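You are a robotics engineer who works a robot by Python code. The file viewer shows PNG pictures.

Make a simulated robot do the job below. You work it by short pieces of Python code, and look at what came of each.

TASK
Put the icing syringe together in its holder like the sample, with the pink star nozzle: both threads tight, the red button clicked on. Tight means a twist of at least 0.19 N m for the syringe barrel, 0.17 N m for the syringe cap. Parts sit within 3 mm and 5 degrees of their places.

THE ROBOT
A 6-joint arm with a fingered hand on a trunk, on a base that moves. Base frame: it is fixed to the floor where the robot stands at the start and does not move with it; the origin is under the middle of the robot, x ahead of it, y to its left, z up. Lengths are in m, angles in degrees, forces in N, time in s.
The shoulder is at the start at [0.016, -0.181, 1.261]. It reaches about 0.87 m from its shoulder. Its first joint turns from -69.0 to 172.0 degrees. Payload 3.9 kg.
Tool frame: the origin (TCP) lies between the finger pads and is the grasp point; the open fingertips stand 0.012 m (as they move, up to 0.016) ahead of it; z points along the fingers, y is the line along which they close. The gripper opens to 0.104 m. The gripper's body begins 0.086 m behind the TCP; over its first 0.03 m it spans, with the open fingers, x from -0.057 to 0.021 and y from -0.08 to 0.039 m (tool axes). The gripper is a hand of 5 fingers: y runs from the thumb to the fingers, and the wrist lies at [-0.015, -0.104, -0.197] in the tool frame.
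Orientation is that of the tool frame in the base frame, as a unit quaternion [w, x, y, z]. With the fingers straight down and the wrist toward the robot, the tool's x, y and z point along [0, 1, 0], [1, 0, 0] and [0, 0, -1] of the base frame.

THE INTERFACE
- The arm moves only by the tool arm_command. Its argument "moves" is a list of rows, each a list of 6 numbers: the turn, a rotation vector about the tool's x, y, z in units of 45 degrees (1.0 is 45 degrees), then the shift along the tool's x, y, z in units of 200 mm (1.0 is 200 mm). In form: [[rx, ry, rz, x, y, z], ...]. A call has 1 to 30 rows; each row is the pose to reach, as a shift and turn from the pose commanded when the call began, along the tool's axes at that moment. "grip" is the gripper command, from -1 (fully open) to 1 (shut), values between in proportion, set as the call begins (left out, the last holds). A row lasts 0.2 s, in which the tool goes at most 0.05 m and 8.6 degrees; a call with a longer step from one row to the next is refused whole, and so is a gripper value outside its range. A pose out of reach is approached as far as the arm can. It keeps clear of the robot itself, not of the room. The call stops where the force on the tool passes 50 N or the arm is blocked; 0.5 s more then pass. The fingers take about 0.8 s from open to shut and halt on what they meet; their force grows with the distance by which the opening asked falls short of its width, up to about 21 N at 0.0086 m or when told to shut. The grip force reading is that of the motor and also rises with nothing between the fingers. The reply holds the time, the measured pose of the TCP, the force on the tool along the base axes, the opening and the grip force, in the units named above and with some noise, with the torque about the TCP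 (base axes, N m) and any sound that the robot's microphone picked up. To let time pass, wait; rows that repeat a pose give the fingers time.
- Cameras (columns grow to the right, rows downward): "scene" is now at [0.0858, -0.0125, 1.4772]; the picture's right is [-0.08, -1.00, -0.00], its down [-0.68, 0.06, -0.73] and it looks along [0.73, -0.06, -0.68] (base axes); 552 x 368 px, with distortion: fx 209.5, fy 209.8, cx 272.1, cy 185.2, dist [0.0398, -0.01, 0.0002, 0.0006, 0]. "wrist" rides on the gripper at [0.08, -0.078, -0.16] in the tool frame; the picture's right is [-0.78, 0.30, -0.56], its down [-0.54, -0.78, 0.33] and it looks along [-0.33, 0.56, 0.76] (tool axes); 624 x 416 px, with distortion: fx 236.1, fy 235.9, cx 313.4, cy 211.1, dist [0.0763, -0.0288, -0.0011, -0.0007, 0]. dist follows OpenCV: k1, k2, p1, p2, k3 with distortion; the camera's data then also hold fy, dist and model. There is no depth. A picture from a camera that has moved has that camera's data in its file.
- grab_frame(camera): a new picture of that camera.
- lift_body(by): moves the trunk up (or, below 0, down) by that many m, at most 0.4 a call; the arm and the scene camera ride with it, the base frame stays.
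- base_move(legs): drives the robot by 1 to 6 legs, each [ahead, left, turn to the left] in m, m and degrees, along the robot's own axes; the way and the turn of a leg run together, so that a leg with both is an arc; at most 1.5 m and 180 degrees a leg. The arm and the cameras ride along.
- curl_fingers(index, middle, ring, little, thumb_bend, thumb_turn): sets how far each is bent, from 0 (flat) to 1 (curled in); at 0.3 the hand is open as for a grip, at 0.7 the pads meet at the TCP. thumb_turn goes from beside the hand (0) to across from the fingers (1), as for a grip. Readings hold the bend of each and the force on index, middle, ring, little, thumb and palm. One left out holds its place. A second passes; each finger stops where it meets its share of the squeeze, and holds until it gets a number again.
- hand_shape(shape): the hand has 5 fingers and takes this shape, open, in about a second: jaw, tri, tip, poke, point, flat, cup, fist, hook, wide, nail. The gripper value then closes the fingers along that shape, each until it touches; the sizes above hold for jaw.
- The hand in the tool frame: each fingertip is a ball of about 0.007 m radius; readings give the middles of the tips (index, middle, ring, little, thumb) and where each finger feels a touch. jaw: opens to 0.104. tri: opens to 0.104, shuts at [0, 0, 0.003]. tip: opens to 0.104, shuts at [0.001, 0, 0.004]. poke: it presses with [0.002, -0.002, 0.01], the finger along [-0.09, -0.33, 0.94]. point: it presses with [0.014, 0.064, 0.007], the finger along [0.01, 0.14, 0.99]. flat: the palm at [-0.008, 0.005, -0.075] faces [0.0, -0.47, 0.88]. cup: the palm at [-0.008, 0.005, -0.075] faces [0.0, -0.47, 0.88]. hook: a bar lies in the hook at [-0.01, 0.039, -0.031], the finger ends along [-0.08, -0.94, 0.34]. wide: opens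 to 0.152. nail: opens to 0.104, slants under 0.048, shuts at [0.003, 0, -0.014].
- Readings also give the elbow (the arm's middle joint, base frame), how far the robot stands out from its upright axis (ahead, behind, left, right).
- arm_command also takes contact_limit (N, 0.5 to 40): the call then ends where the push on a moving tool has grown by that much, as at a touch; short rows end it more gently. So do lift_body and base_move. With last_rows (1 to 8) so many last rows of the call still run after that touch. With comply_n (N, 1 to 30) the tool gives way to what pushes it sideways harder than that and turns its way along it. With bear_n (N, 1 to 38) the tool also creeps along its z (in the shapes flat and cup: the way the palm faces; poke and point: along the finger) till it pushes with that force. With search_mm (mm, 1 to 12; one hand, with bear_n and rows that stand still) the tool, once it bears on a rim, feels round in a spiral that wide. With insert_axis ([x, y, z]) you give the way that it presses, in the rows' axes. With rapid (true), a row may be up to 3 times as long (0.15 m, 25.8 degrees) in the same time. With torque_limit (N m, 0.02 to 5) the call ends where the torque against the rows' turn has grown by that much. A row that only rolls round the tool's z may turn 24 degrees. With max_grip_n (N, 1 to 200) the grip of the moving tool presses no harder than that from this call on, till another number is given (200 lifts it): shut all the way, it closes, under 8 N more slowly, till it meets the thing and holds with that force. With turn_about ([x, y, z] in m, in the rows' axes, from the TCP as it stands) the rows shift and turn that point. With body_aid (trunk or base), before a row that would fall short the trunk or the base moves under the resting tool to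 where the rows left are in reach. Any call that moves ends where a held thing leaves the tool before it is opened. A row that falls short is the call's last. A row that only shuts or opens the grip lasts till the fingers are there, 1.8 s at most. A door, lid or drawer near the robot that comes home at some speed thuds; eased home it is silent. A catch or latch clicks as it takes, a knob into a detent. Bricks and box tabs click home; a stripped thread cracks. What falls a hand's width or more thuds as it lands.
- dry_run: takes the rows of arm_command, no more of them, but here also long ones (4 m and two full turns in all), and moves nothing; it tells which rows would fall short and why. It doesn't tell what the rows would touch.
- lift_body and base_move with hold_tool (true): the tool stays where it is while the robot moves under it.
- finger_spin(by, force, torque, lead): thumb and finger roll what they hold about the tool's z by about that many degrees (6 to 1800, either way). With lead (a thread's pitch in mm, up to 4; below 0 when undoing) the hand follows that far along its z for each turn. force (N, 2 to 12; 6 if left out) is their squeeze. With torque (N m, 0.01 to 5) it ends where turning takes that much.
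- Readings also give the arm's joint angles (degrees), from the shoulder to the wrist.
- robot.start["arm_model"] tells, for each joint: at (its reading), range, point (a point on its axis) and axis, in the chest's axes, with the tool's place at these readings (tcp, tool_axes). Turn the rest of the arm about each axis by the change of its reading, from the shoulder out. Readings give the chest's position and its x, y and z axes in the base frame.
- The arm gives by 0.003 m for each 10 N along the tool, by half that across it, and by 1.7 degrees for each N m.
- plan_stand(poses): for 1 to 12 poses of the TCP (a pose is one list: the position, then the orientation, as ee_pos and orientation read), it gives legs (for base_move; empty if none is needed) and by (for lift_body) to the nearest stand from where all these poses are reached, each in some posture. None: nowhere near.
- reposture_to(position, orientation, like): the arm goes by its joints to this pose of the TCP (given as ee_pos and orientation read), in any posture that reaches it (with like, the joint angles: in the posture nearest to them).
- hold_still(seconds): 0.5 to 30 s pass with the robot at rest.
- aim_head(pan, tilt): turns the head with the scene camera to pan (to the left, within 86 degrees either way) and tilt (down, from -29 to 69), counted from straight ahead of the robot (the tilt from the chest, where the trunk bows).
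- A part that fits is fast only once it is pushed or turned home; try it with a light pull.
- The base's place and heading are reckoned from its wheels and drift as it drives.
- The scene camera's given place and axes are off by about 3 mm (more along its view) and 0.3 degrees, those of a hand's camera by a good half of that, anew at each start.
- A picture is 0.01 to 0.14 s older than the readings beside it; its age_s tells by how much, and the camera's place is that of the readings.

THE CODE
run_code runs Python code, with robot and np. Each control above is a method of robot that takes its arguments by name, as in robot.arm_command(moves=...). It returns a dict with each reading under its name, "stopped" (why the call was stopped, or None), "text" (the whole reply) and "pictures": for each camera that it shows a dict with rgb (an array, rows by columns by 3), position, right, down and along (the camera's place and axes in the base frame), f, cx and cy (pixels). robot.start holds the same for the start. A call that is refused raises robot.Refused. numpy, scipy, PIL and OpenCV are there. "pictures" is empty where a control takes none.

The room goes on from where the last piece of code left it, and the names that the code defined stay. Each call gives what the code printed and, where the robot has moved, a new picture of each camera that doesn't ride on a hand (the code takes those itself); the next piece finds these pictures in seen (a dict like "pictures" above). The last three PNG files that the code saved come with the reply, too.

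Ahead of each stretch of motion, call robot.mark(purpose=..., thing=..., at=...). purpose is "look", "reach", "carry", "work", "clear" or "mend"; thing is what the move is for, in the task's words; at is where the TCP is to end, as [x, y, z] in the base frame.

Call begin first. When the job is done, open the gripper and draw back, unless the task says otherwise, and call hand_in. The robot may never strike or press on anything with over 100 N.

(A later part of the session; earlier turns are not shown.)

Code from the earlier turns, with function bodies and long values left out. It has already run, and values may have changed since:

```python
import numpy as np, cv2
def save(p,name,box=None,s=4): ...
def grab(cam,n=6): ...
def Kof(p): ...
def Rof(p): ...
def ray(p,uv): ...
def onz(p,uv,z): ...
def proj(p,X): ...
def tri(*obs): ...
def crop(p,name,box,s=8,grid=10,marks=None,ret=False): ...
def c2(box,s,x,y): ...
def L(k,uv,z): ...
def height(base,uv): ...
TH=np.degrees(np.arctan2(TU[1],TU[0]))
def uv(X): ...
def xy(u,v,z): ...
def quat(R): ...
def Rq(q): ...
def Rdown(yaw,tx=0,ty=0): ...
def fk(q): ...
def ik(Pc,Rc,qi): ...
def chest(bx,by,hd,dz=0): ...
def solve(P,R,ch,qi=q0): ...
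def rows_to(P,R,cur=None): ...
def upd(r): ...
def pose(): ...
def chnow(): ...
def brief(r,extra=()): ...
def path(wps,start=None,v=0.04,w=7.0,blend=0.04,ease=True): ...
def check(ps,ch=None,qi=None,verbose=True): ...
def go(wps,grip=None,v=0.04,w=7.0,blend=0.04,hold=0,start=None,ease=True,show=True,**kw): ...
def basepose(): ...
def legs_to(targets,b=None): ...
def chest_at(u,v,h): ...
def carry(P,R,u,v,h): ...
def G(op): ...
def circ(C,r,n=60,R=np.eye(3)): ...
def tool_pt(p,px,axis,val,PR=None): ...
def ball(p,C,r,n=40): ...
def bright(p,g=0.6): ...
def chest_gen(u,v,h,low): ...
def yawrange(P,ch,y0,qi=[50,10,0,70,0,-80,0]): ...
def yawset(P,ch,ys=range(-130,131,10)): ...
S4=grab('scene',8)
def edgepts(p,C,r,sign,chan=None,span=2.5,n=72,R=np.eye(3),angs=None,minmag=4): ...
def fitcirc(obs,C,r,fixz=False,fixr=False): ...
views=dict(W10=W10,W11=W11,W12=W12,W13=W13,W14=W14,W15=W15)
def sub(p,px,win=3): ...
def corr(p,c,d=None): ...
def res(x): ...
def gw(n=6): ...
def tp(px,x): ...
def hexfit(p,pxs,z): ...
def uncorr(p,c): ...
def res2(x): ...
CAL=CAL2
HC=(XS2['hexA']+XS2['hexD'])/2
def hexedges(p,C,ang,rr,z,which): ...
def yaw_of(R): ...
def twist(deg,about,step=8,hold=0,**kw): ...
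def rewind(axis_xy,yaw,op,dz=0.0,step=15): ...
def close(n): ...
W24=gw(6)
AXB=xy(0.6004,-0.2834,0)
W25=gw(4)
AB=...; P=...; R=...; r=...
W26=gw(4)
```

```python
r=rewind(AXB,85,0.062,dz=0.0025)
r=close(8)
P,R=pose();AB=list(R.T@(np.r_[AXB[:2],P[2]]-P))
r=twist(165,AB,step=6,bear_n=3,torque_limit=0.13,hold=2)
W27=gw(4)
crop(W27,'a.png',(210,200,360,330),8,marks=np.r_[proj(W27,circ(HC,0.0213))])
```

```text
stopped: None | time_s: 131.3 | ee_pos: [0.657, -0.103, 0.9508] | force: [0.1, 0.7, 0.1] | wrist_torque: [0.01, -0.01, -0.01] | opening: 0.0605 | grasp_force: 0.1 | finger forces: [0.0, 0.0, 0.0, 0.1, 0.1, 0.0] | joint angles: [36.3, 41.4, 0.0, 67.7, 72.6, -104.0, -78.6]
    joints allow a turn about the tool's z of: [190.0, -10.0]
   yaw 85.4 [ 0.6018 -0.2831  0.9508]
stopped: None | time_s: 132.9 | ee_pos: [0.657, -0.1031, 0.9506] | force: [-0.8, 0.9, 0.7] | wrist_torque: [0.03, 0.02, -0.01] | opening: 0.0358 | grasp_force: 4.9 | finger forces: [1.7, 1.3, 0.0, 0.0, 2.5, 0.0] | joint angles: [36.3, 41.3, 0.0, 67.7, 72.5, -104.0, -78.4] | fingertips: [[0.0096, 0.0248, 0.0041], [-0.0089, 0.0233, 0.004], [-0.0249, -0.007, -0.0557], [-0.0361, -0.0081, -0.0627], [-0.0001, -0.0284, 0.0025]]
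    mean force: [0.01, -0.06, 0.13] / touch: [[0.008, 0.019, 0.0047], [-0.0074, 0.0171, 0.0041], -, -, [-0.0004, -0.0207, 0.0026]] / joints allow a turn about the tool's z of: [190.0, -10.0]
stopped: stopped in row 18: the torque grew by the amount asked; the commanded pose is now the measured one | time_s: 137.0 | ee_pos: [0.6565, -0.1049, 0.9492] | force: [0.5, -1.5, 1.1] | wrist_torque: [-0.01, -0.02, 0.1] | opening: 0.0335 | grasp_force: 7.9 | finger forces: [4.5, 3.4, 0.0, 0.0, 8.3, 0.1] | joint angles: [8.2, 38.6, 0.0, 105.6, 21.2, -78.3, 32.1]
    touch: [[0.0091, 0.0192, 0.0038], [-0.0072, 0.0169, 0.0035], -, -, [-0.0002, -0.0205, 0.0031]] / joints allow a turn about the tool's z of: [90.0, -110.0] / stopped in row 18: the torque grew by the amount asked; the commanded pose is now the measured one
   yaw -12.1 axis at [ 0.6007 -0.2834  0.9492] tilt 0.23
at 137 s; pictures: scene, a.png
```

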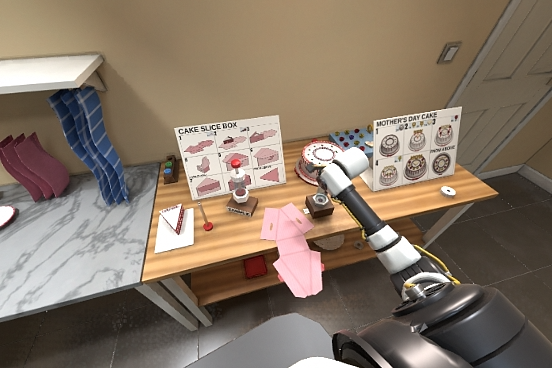

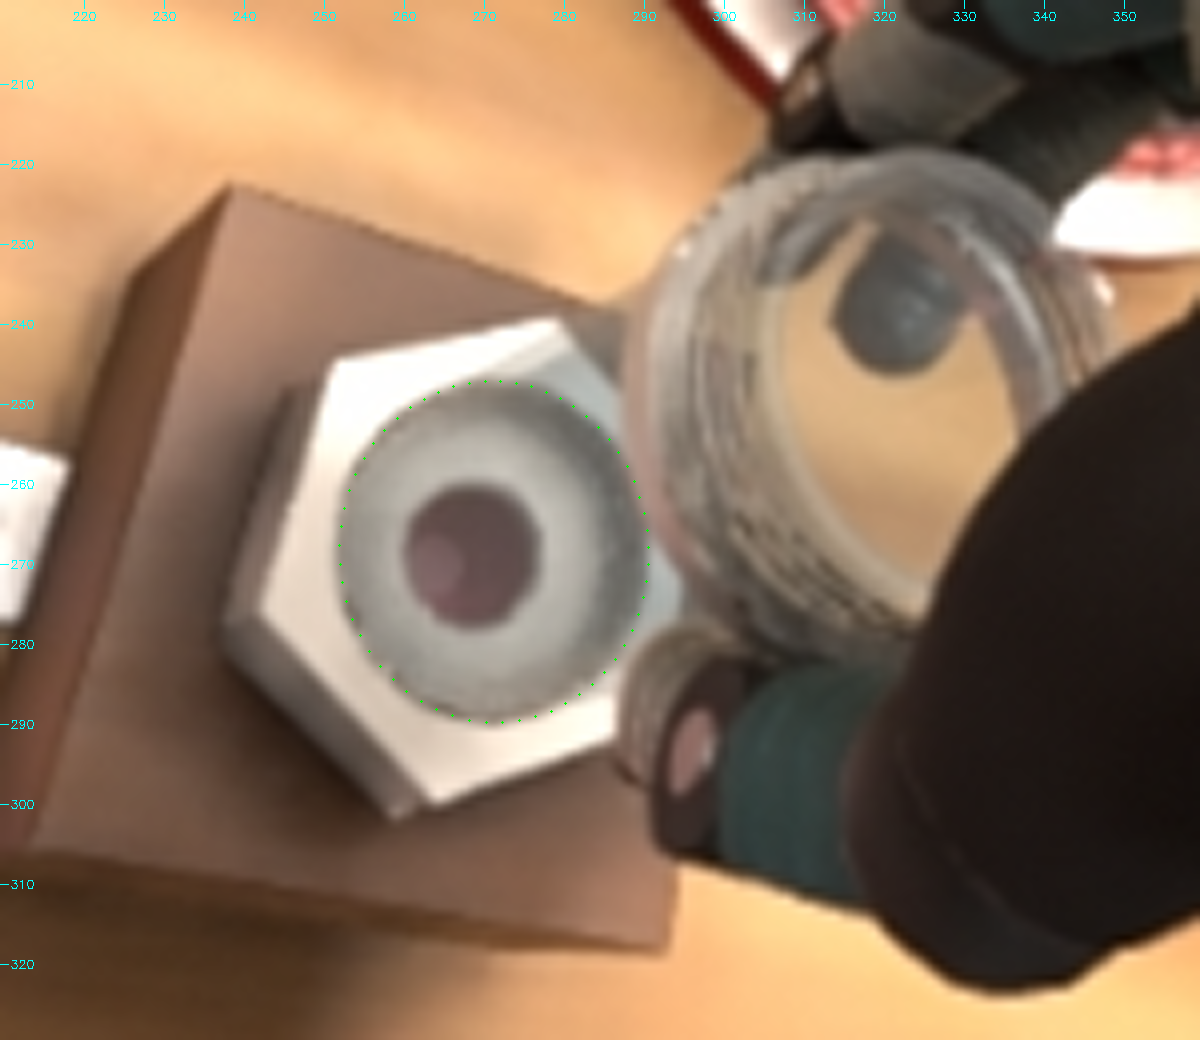

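```python
r=upd(robot.arm_command(moves=[[0]*6]*2,grip=1.0,max_grip_n=15));brief(r)
def tstep(deg,about):
    r=upd(robot.arm_command(moves=[[0,0,deg/2/45,0,0,0]]+[[0,0,deg/45,0,0,0]]*2,turn_about=[float(x) for x in about]))
    P,R=pose();print('yaw',round(yaw_of(R),1),'T',r['wrist_torque'],'F',r['force'],r['finger forces'],r['stopped'],[l for l in r['text'].split('\n') if 'sound' in l or 'mean' in l]);return r
for i in range(8):
    r=tstep(3,AB)
    if r['wrist_torque'][2]>0.21: break
```

```text
stopped: None | time_s: 137.7 | ee_pos: [0.6568, -0.1048, 0.9493] | force: [0.3, -1.5, 2.2] | wrist_torque: [0.0, -0.01, 0.18] | opening: 0.0318 | grasp_force: 15.6 | finger forces: [8.2, 6.5, 0.0, 0.0, 15.1, 0.1] | joint angles: [8.3, 38.6, 0.0, 105.4, 21.1, -78.3, 32.2]
    mean force: [0.05, -1.11, 1.65] / touch: [[0.0076, 0.0189, 0.0042], [-0.0078, 0.0169, 0.0043], -, -, [-0.0003, -0.0212, 0.0032]] / joints allow a turn about the tool's z of: [90.0, -110.0]
yaw -15.1 T [-0.02, 0.0, 0.2] F [0.7, -1.6, 2.9] [8.3, 7.3, 0.1, 0.0, 15.9, 0.1] None []
yaw -17.9 T [-0.02, -0.03, 0.23] F [0.8, -0.3, 1.9] [8.6, 7.3, 0.1, 0.0, 15.9, 0.0] None []
at 140 s; pictures: scene
```

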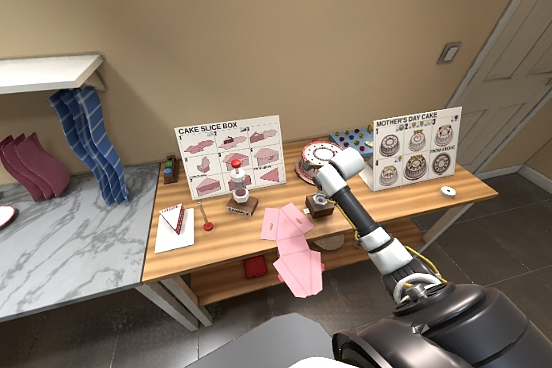

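```python
for i in range(3):
    r=tstep(3,AB)
    if r['wrist_torque'][2]>0.27: break
r=upd(robot.hold_still(seconds=0.5));brief(r)
W28=gw(6);P,R=pose()
crop(W28,'a.png',(210,200,360,330),8,marks=np.r_[proj(W28,circ(HC,0.0213)),proj(W28,circ(np.r_[HC[:2],0.968],0.0243)),proj(W28,circ(np.r_[HC[:2],0.978],0.021))])
save(W28,'b.png',None,2)
```

```text
yaw -21.2 T [-0.04, -0.06, 0.28] F [1.0, -1.2, 2.3] [8.5, 7.8, 0.1, 0.0, 16.1, 0.0] None []
stopped: None | time_s: 140.9 | ee_pos: [0.6561, -0.105, 0.9491] | force: [1.5, -2.2, 1.8] | wrist_torque: [-0.02, -0.05, 0.28] | opening: 0.0317 | grasp_force: 15.1 | finger forces: [8.5, 7.7, 0.0, 0.0, 16.1, 0.0] | joint angles: [10.0, 34.4, 0.0, 104.8, 13.2, -82.7, 38.2]
    mean force: [1.08, -1.1, 2.18] / touch: [[0.0076, 0.019, 0.0046], [-0.007, 0.0177, 0.0037], -, -, [0.0006, -0.0212, 0.0022]]
at 141 s; pictures: scene, a.png, b.png
```

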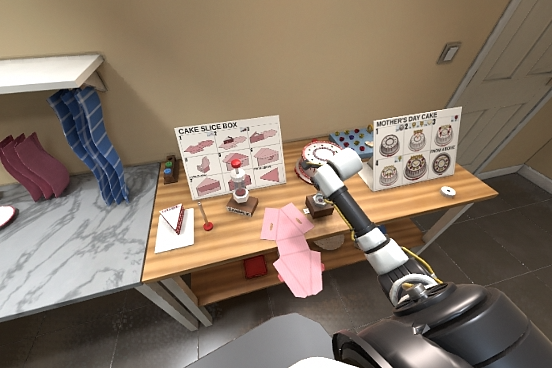

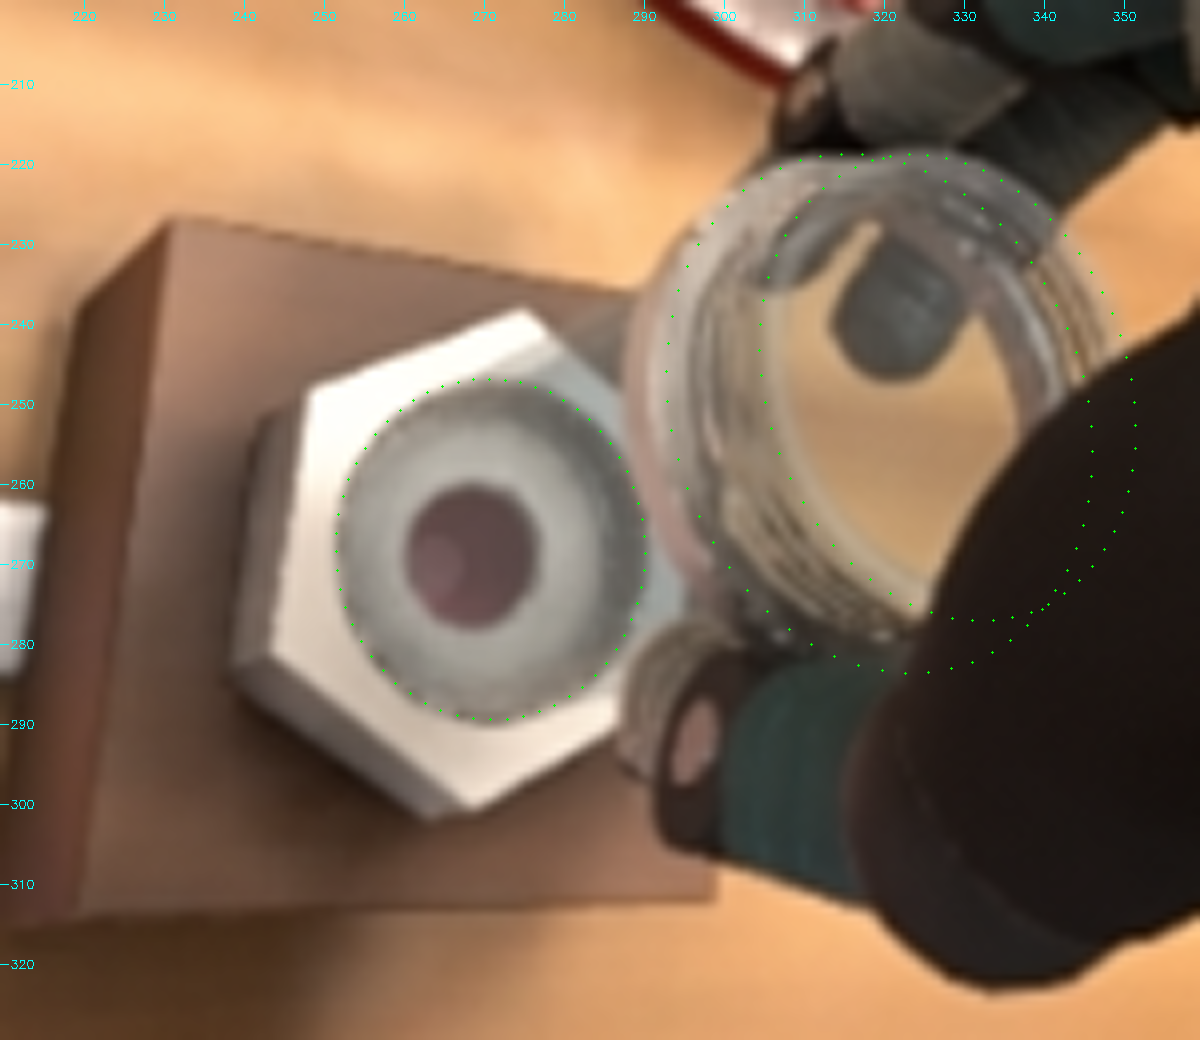

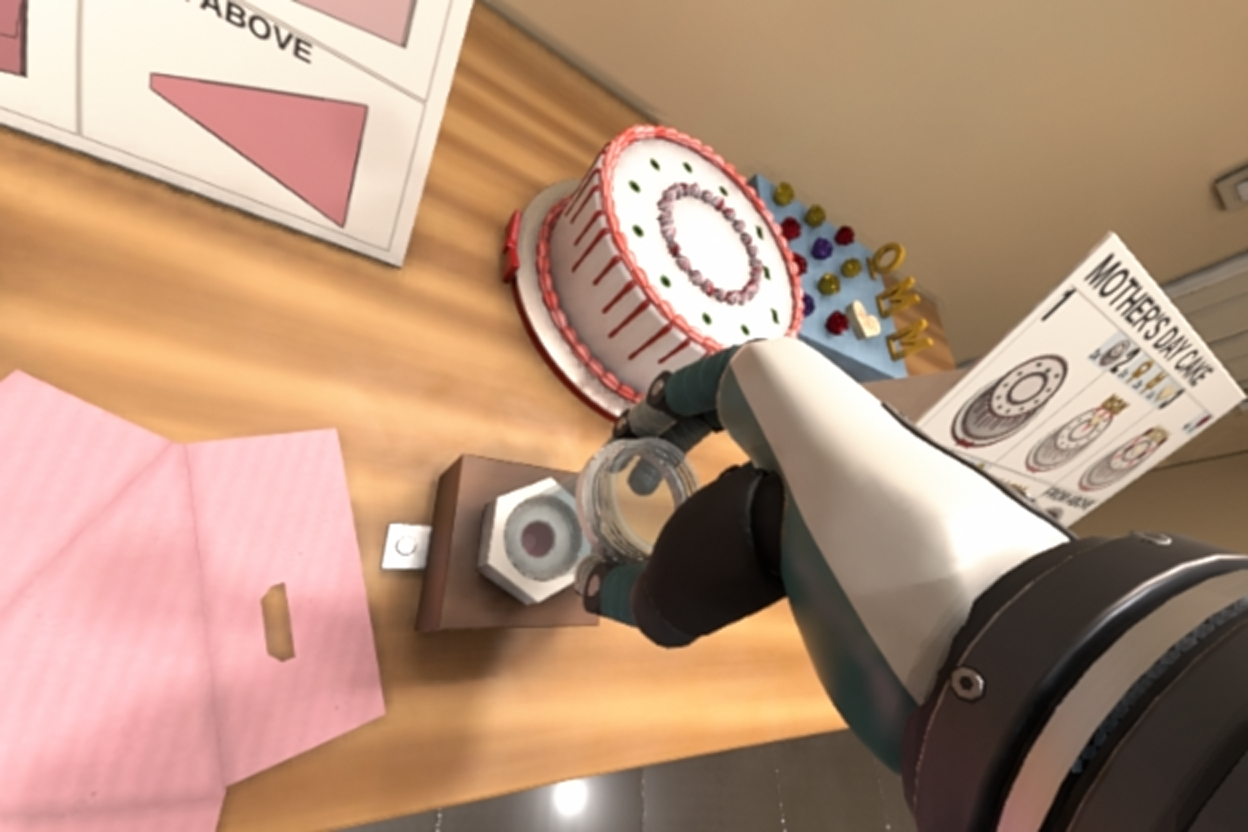

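```python
p17=corr(views['W17'],CAL);p15=corr(views['W15'],CAL)
crop(p17,'a.png',(295,5,455,145),8)
crop(p15,'b.png',(30,0,130,50),10)
for k,a,b in [('base',(p17,(313.5,80.5)),(p15,(62.5,17.5))),('base S',(p17,(313.5,80.5)),(S4,(208,226))),('top S',(p17,(357,16)),(S4,(199.5,202.5))),('sample top',(p17,(441,41)),(S4,(235.7,162)))]:
    X,e=tri(a,b);print(k,uv(X),e)
```

```text
base [0.6204 0.1518 0.8333] [0.0012, 0.0012]
base S [0.6223 0.1625 0.8281] [0.0008, 0.0008]
top S [0.6184 0.1601 0.9702] [0.002, 0.002]
sample top [0.6898 0.0204 1.061 ] [0.0007, 0.0007]
at 141 s; pictures: a.png, b.png
```

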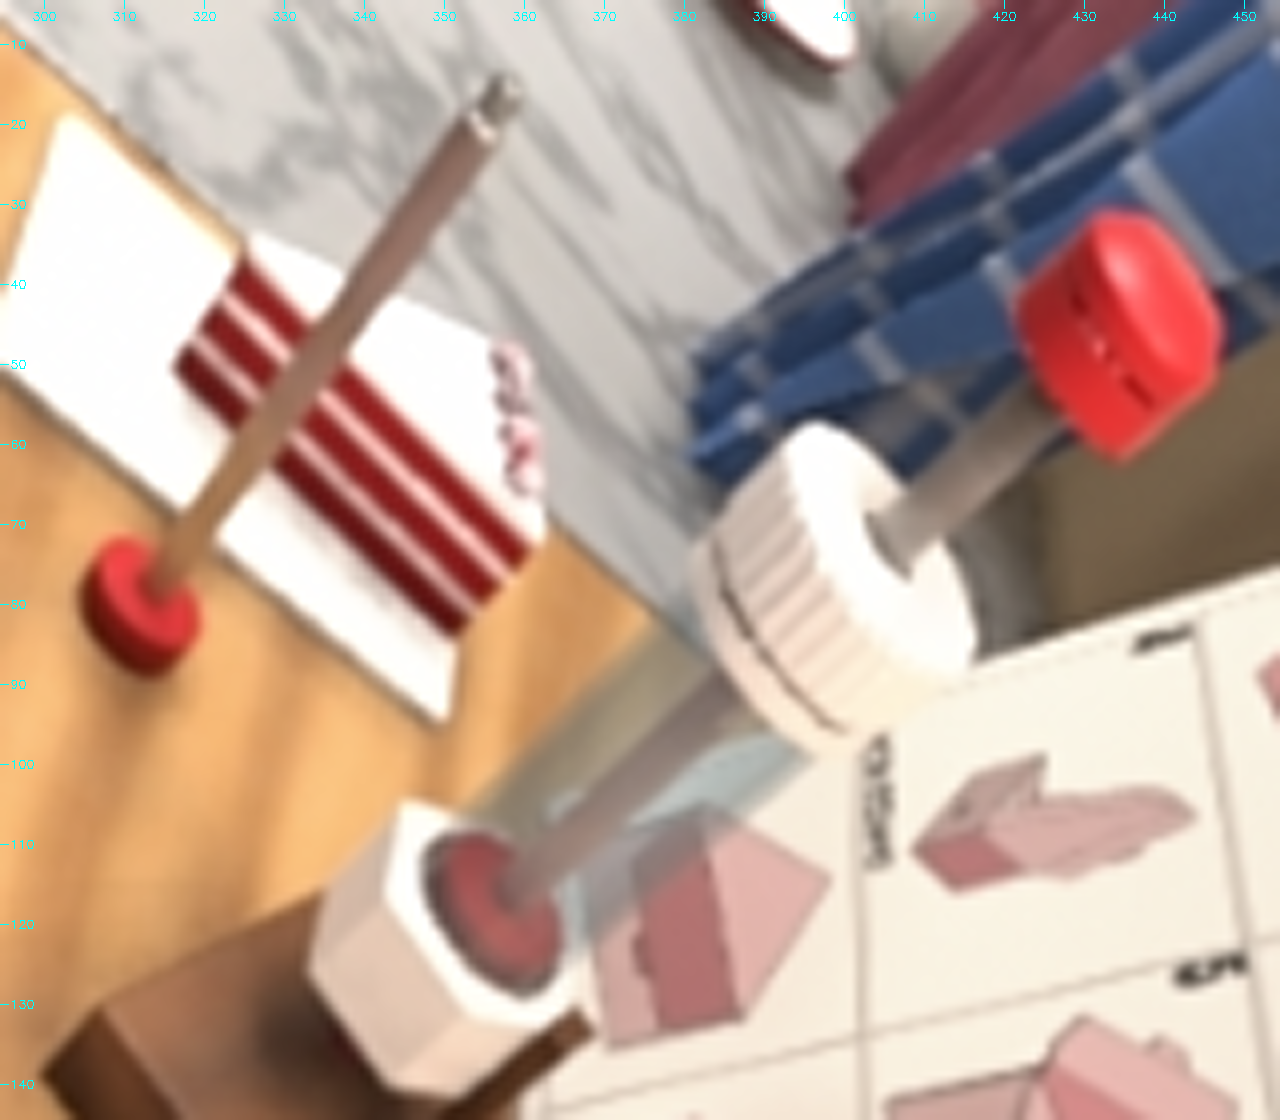

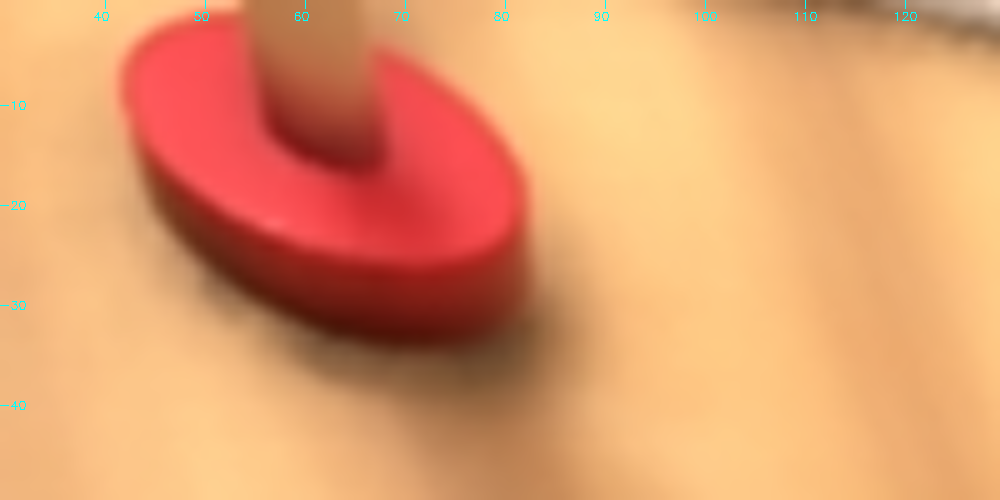

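```python
X,e=tri((p17,(313.8,79)),(p15,(62,12.8)));print(uv(X),e);PL=X
def zat(p,px,base):
    o,d=ray(p,px);t=np.dot(base[:2]-o[:2],d[:2])/np.dot(d[:2],d[:2]);return o+t*d
print(uv(zat(p17,(357.5,15),PL)),uv(zat(p17,(354.7,20),PL)))
P,R=pose()
for yaw in [60,70,80,90]:
    print(yaw,[solve(np.r_[PL[:2],z],Rdown(TH+yaw),chnow(),[70,0,0,40,20,-80,-60])[0].round(0).tolist()+[round(solve(np.r_[PL[:2],z],Rdown(TH+yaw),chnow(),[70,0,0,40,20,-80,-60])[1],4)] for z in (0.95,1.02,1.12)])
RP=Rdown(TH+75)
wp=[(P+[0,0,0.075],R),(xy(0.56,-0.1,1.03),Rdown(TH+30)),(xy(0.565,0.07,1.03),Rdown(TH+65)),(np.r_[PL[:2],1.005],RP)]
ps=path(wp);q=check(ps,verbose=1)
print(robot.dry_run(moves=[rows_to(a,b,pose()) for a,b in ps])['text'])
```

```text
[0.6216 0.163  0.8295] [0.0013, 0.0013]
[0.6175 0.1639 0.9691] [0.6185 0.1637 0.9611]
60 [[37.0, -19.0, 0.0, 78.0, 8.0, -87.0, -39.0, np.float64(0.0)], [42.0, -20.0, 0.0, 83.0, 7.0, -96.0, -36.0, np.float64(0.0)], [52.0, -21.0, 0.0, 85.0, 8.0, -108.0, -31.0, np.float64(0.0)]]
70 [[40.0, -17.0, 0.0, 75.0, 15.0, -91.0, -47.0, np.float64(0.0)], [45.0, -18.0, 0.0, 80.0, 15.0, -99.0, -43.0, np.float64(0.0)], [54.0, -18.0, 0.0, 82.0, 16.0, -110.0, -37.0, np.float64(0.0)]]
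80 [[43.0, -15.0, 0.0, 70.0, 21.0, -94.0, -56.0, np.float64(0.0)], [47.0, -16.0, 0.0, 76.0, 21.0, -102.0, -51.0, np.float64(0.0)], [57.0, -16.0, 0.0, 78.0, 23.0, -112.0, -44.0, np.float64(0.0)]]
90 [[47.0, -14.0, 0.0, 64.0, 25.0, -97.0, -64.0, np.float64(0.0)], [51.0, -14.0, 0.0, 70.0, 26.0, -105.0, -58.0, np.float64(0.0)], [60.0, -14.0, 0.0, 73.0, 29.0, -114.0, -51.0, np.float64(0.0)]]
0 [ 0.6   -0.285  0.963] [ 10.  36.   0. 106.  15. -84.  39.] 0.0 elb [ 0.21 -0.29  1.04] wr [ 0.5  -0.26  1.16]
1 [ 0.6   -0.284  0.992] [ 12.  38.   0. 108.  17. -88.  39.] 0.0 elb [ 0.22 -0.3   1.05] wr [ 0.5  -0.26  1.19]
2 [ 0.598 -0.275  1.017] [ 15.  39.   0. 111.  19. -92.  39.] 0.0 elb [ 0.23 -0.3   1.06] wr [ 0.49 -0.25  1.21]
3 [ 0.594 -0.255  1.025] [ 15.  39.   0. 114.  22. -92.  34.] 0.0 elb [ 0.23 -0.3   1.06] wr [ 0.49 -0.25  1.22]
4 [ 0.588 -0.23   1.026] [ 15.  37.   0. 117.  24. -93.  29.] 0.0 elb [ 0.23 -0.29  1.05] wr [ 0.48 -0.23  1.22]
5 [ 0.583 -0.205  1.027] [ 15.  34.   0. 119.  26. -94.  24.] 0.0 elb [ 0.23 -0.28  1.04] wr [ 0.48 -0.22  1.22]
6 [ 0.577 -0.18   1.027] [ 16.  31.   0. 120.  27. -95.  18.] 0.0 elb [ 0.23 -0.26  1.04] wr [ 0.48 -0.21  1.22]
7 [ 0.572 -0.155  1.028] [ 17.  28.   0. 121.  28. -97.  12.] 0.0 elb [ 0.24 -0.25  1.03] wr [ 0.47 -0.2   1.23]
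8 [ 0.567 -0.13   1.029] [ 18.  24.   0. 122.  29. -99.   5.] 0.0 elb [ 0.24 -0.22  1.02] wr [ 0.47 -0.18  1.23]
9 [ 0.562 -0.104  1.03 ] [  20.   19.    0.  122.   30. -102.   -1.] 0.0 elb [ 0.25 -0.2   1.02] wr [ 0.48 -0.17  1.23]
10 [ 0.561 -0.073  1.03 ] [  22.   13.    0.  121.   28. -105.   -9.] 0.0 elb [ 0.26 -0.16  1.01] wr [ 0.48 -0.15  1.23]
11 [ 0.562 -0.04   1.03 ] [  25.    7.    0.  119.   26. -108.  -16.] 0.0 elb [ 0.26 -0.12  1.01] wr [ 0.49 -0.12  1.23]
12 [ 0.563 -0.006  1.03 ] [  27.    1.    0.  115.   24. -110.  -23.] 0.0 elb [ 0.27 -0.09  1.02] wr [ 0.51 -0.1   1.23]
13 [0.564 0.027 1.03 ] [  30.   -5.    0.  112.   22. -112.  -30.] 0.0 elb [ 0.28 -0.05  1.03] wr [ 0.52 -0.07  1.23]
14 [0.568 0.061 1.029] [  33.   -9.    0.  107.   21. -112.  -36.] 0.0 elb [ 0.28 -0.02  1.04] wr [ 0.53 -0.04  1.23]
15 [0.58  0.094 1.023] [  36.  -13.    0.   99.   19. -110.  -41.] 0.0 elb [ 0.29 -0.    1.05] wr [ 0.55 -0.01  1.22]
16 [0.6   0.127 1.015] [  40.  -15.    0.   89.   18. -105.  -44.] 0.0 elb [0.3  0.01 1.07] wr [0.58 0.02 1.21]
17 [0.615 0.152 1.008] [  43.  -16.    0.   81.   18. -101.  -47.] 0.0 elb [0.31 0.02 1.09] wr [0.6  0.05 1.21]
18 [0.622 0.163 1.005] [ 45. -17.   0.  77.  18. -99. -48.] 0.0 elb [0.32 0.02 1.1 ] wr [0.61 0.06 1.2 ]
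every row is in reach
fingertips at the last pose, as now bent (base frame): [[0.545, 0.355, 1.0], [0.563, 0.354, 1.0], [0.58, 0.328, 1.069], [0.592, 0.327, 1.074], [0.556, 0.306, 1.001]]
at 141 s; pictures: scene
```

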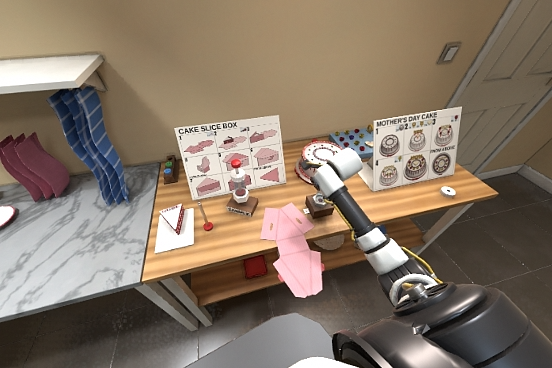

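```python
P,R=pose()
robot.mark(purpose='clear',thing='syringe barrel',at=list(P+[0,0,0.075]))
r=upd(robot.arm_command(moves=[[0]*6]*2,grip=G(0.062)));brief(r)
RP=Rdown(TH+70)
robot.mark(purpose='reach',thing='plunger',at=list(np.r_[PL[:2],0.953]))
P,R=pose()
wp=[(P+[0,0,0.075],R),(xy(0.555,-0.1,1.025),Rdown(TH+30)),(xy(0.56,0.07,1.025),Rdown(TH+60)),(np.r_[PL[:2],1.005],RP)]
r=go(wp,v=0.04,blend=0.03)
r=upd(robot.hand_shape(shape='tip'));brief(r,['fingertips'])
W29=gw(8);save(W29,'b.png',None,2)
crop(W29,'a.png',(210,220,340,320),9,marks=np.r_[proj(W29,circ(PL,0.017)),proj(W29,circ(np.r_[PL[:2],0.961],0.005))])
```

```text
stopped: None | time_s: 142.5 | ee_pos: [0.6553, -0.105, 0.949] | force: [-0.6, -0.2, -0.1] | wrist_torque: [0.0, -0.01, 0.02] | opening: 0.0629 | grasp_force: 0.1 | finger forces: [0.0, 0.1, 0.0, 0.0, 0.0, 0.1] | joint angles: [10.1, 34.1, 0.0, 104.8, 12.8, -82.9, 38.5]
    mean force: [0.33, -0.43, 0.56] / joints allow a turn about the tool's z of: [80.0, -120.0]
stopped: None | time_s: 146.2 | ee_pos: [0.525, 0.235, 1.0211] | force: [0.2, -0.7, -0.8] | wrist_torque: [0.0, -0.05, -0.02] | opening: 0.0629 | grasp_force: 0.0 | finger forces: [0.0, 0.1, 0.0, 0.0, 0.0, 0.1] | joint angles: [32.6, -13.5, 0.0, 104.5, 14.8, -109.8, -36.9]
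    out of reach, approached as far as the arm can: row 16 (row 16: the arm would meet the robot's body; short by 0.022 m and 2.0 degrees) / joints allow a turn about the tool's z of: [0.0, -20.0]
stopped: None | time_s: 147.1 | ee_pos: [0.5248, 0.235, 1.021] | force: [0.9, 0.2, 0.7] | wrist_torque: [0.0, -0.03, 0.01] | opening: 0.0934 | grasp_force: 0.0 | finger forces: [0.0, 0.0, 0.1, 0.0, 0.1, 0.0] | joint angles: [32.5, -13.5, 0.0, 104.5, 14.8, -109.7, -36.9] | fingertips: [[0.0006, 0.0578, 0.0023], [-0.0092, -0.0029, -0.0467], [-0.0251, -0.0072, -0.0557], [-0.0362, -0.0095, -0.0616], [-0.0002, -0.0575, 0.002]]
at 147 s; pictures: scene, b.png, a.png
```

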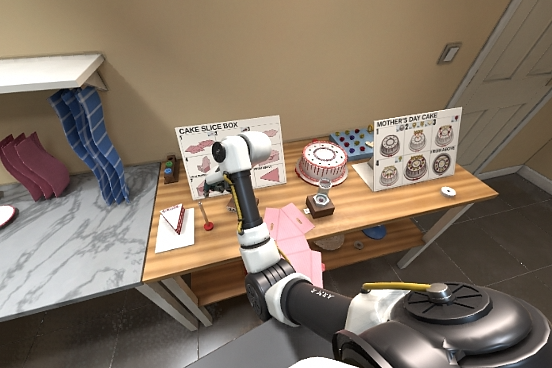

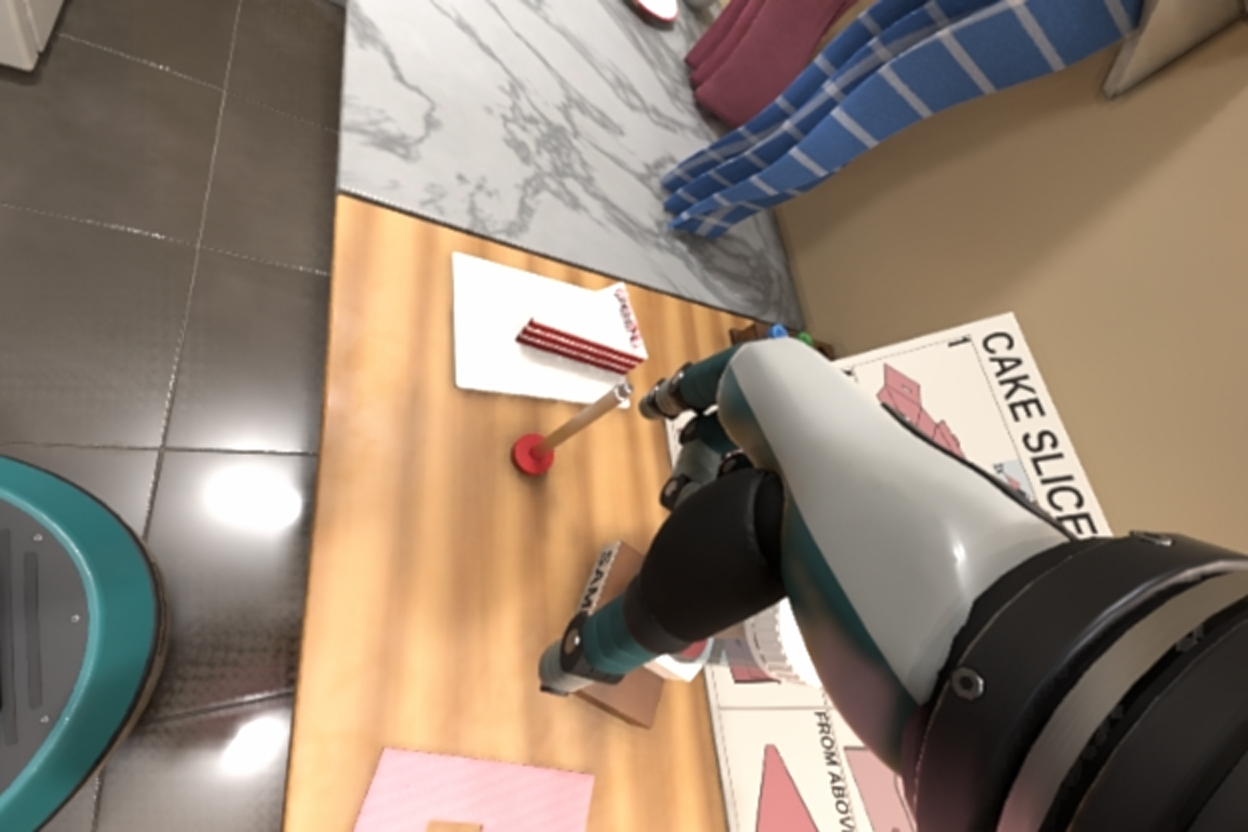

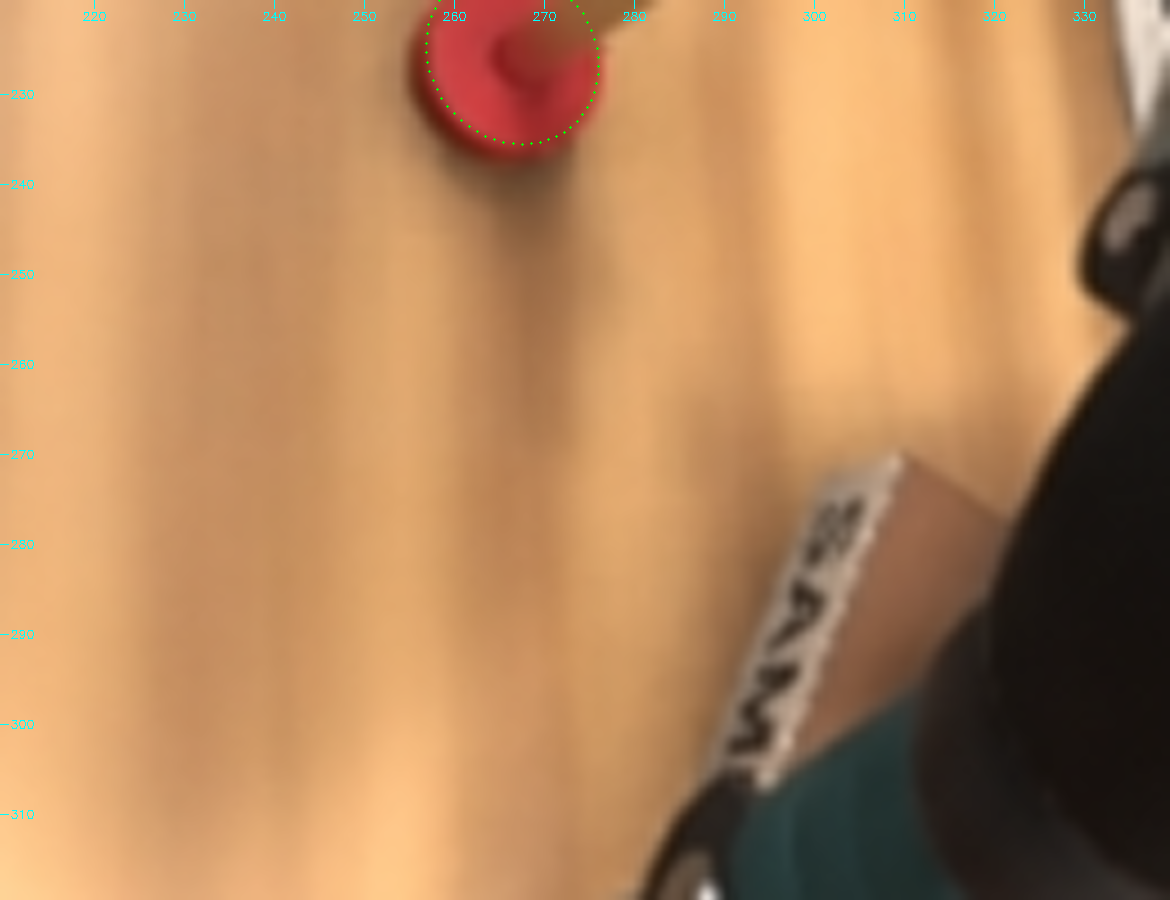

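```python
def dry(wps,start=None,**kw):
    ps=path(wps,start,**kw);cur=pose()
    return robot.dry_run(moves=[[float(x) for x in rows_to(a,b,cur)] for a,b in ps[:30]])['text'].split('\n')[0],len(ps)
crop(W29,'a.png',(250,180,330,245),14)
print(uv(pose()[0]),yaw_of(pose()[1]))
for yaw in [75,80,85,90]:
    Rr=Rdown(TH+yaw)
    print(yaw,dry([(np.r_[PL[:2],1.0],Rr),(np.r_[PL[:2],0.95],Rr),(np.r_[PL[:2],1.0],Rr)]))
X,e=tri((W29,(267.2,226)),(p17,(313.8,79)));print(uv(X),e)
X,e=tri((W29,(313,193.5)),(p17,(357.3,15.3)));print(uv(X),e)
```

```text
[0.5696 0.0785 1.021 ] 60.9760635063256
75 ("would fall short: row 2, 3, 4, 5, 6, 7, 8 (row 2: the arm would meet the robot's body; short by 0.005 m and 1.0 degrees; another posture of the arm reaches the last pose; with body_aid the robot looks for a place from which the rows are in reach)", 8)
80 ('every row is in reach', 8)
85 ('every row is in reach', 8)
90 ('every row is in reach', 9)
[0.6207 0.1616 0.8316] [0.0007, 0.0007]
[0.6182 0.1613 0.9704] [0.0016, 0.0016]
at 147 s; pictures: scene, a.png
```

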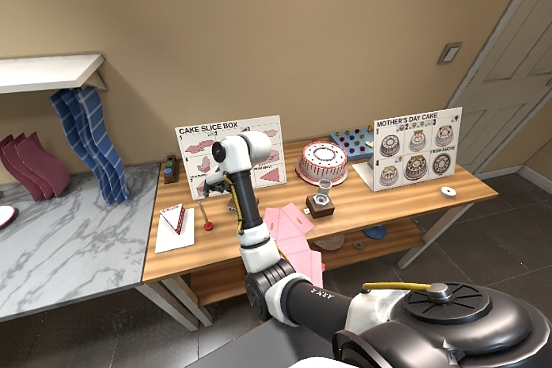

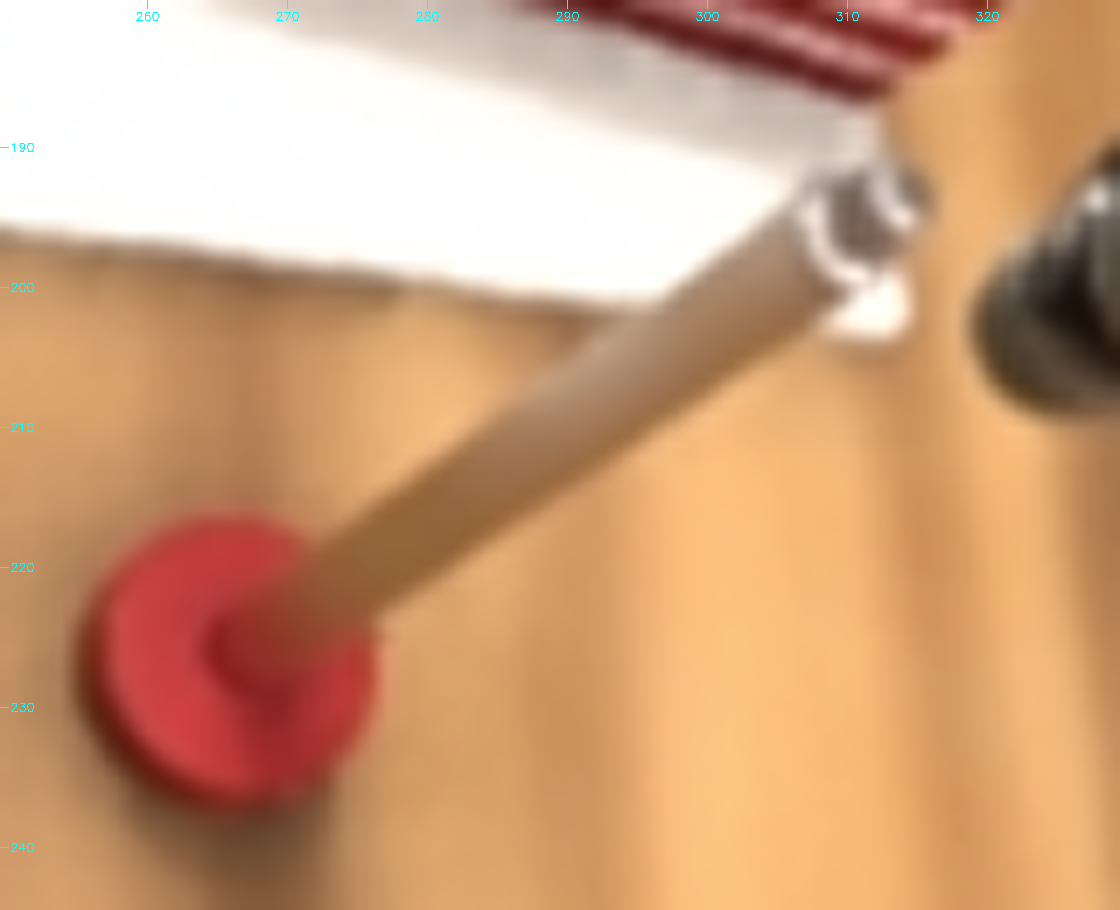

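```python
PL=xy(0.6204,0.1616,0.830);RP=Rdown(TH+83)
wp=[(np.r_[PL[:2],0.995],RP)];print(dry(wp,v=0.03))
r=go(wp,v=0.03,grip=G(0.034));print(r['fingertips'],uv(pose()[0]))
W30=gw(6)
crop(W30,'a.png',(220,215,340,310),10,marks=np.r_[proj(W30,circ(PL,0.017)),proj(W30,circ(np.r_[PL[:2],0.9625],0.005,20)),proj(W30,circ(np.r_[PL[:2],0.970],0.003,12))])
```

```text
('every row is in reach', 6)
stopped: None | time_s: 148.8 | ee_pos: [0.5511, 0.3285, 0.9951] | force: [-0.8, 0.1, -0.1] | wrist_torque: [0.03, -0.02, 0.01] | opening: 0.0329 | grasp_force: 0.0 | finger forces: [0.0, 0.0, 0.1, 0.0, 0.0, 0.0] | joint angles: [46.3, -15.2, 0.0, 73.4, 22.0, -101.0, -54.6]
    joints allow a turn about the tool's z of: [0.0, -40.0]
[[-0.0002, 0.0219, 0.0043], [-0.0093, -0.0034, -0.048], [-0.0257, -0.0069, -0.0553], [-0.0354, -0.0079, -0.0623], [-0.0001, -0.0232, 0.0028]] [0.6211 0.1608 0.9951]
at 149 s; pictures: scene, a.png
```

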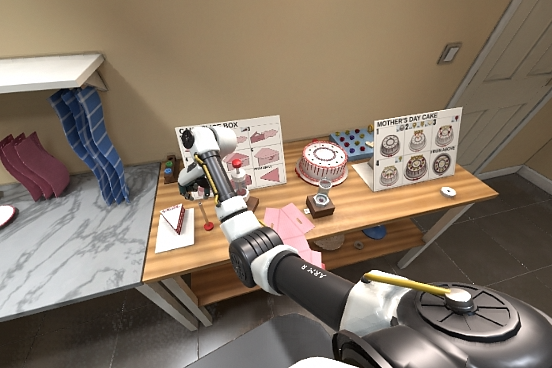

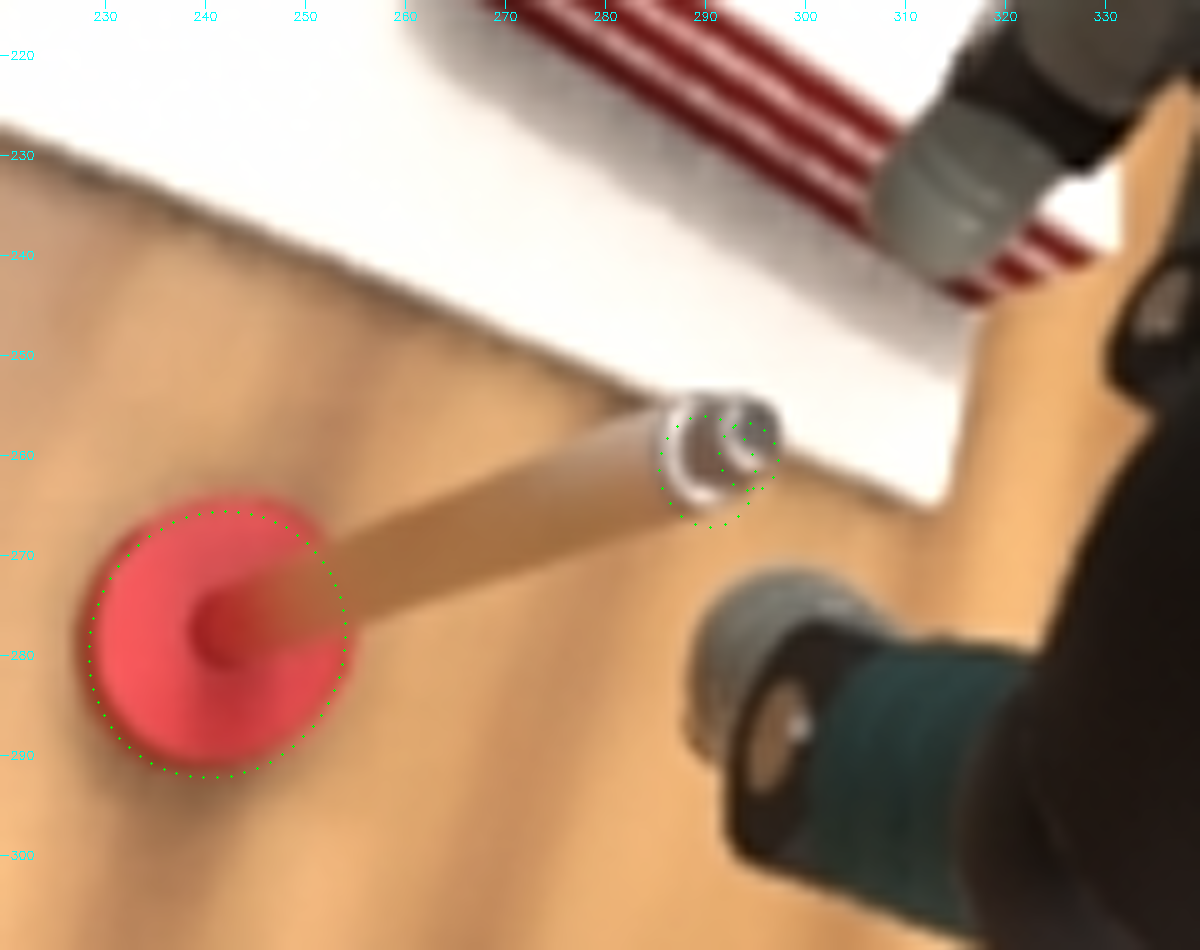

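```python
a=onz(W30,(290.3,259.4),0.9625);b=onz(W30,(241.8,277.3),0.830);print(uv(a),uv(b))
X,e=tri((W30,(295,257.3)),(W29,(313.5,193.3)));print(uv(X),e)
PLt=0.8*a+0.2*b
Pg=np.r_[PLt[:2],0.951]-RP@np.array([0,-0.0006,0])
wp=[(Pg+[0,0,0.03],RP),(Pg,RP)];print(dry(wp,v=0.015,blend=0.005))
r=go(wp,v=0.015,blend=0.005);print(uv(pose()[0]),uv(Pg))
W31=gw(4);P,R=pose();ft=np.array(r['fingertips'])
crop(W31,'a.png',(235,215,355,310),10,marks=np.r_[proj(W31,[P+R@ft[0],P+R@ft[4],P+R@(ft[0]+ft[4])/2]),proj(W31,circ(P+R@(ft[0]+ft[4])/2,0.005,20))])
```

```text
[0.6198 0.1635 0.9625] [0.6199 0.1633 0.83  ]
[0.6205 0.1632 0.9704] [0.0011, 0.0011]
('every row is in reach', 5)
stopped: None | time_s: 150.5 | ee_pos: [0.5497, 0.3318, 0.951] | force: [-0.5, 0.5, -0.2] | wrist_torque: [0.02, -0.01, 0.05] | opening: 0.0338 | grasp_force: 0.0 | finger forces: [0.1, 0.0, 0.0, 0.0, 0.1, 0.1] | joint angles: [43.8, -15.0, 0.0, 69.4, 21.5, -95.1, -57.6]
    joints allow a turn about the tool's z of: [0.0, -40.0]
[0.6207 0.1644 0.951 ] [0.6199 0.1641 0.951 ]
at 151 s; pictures: scene, a.png
```

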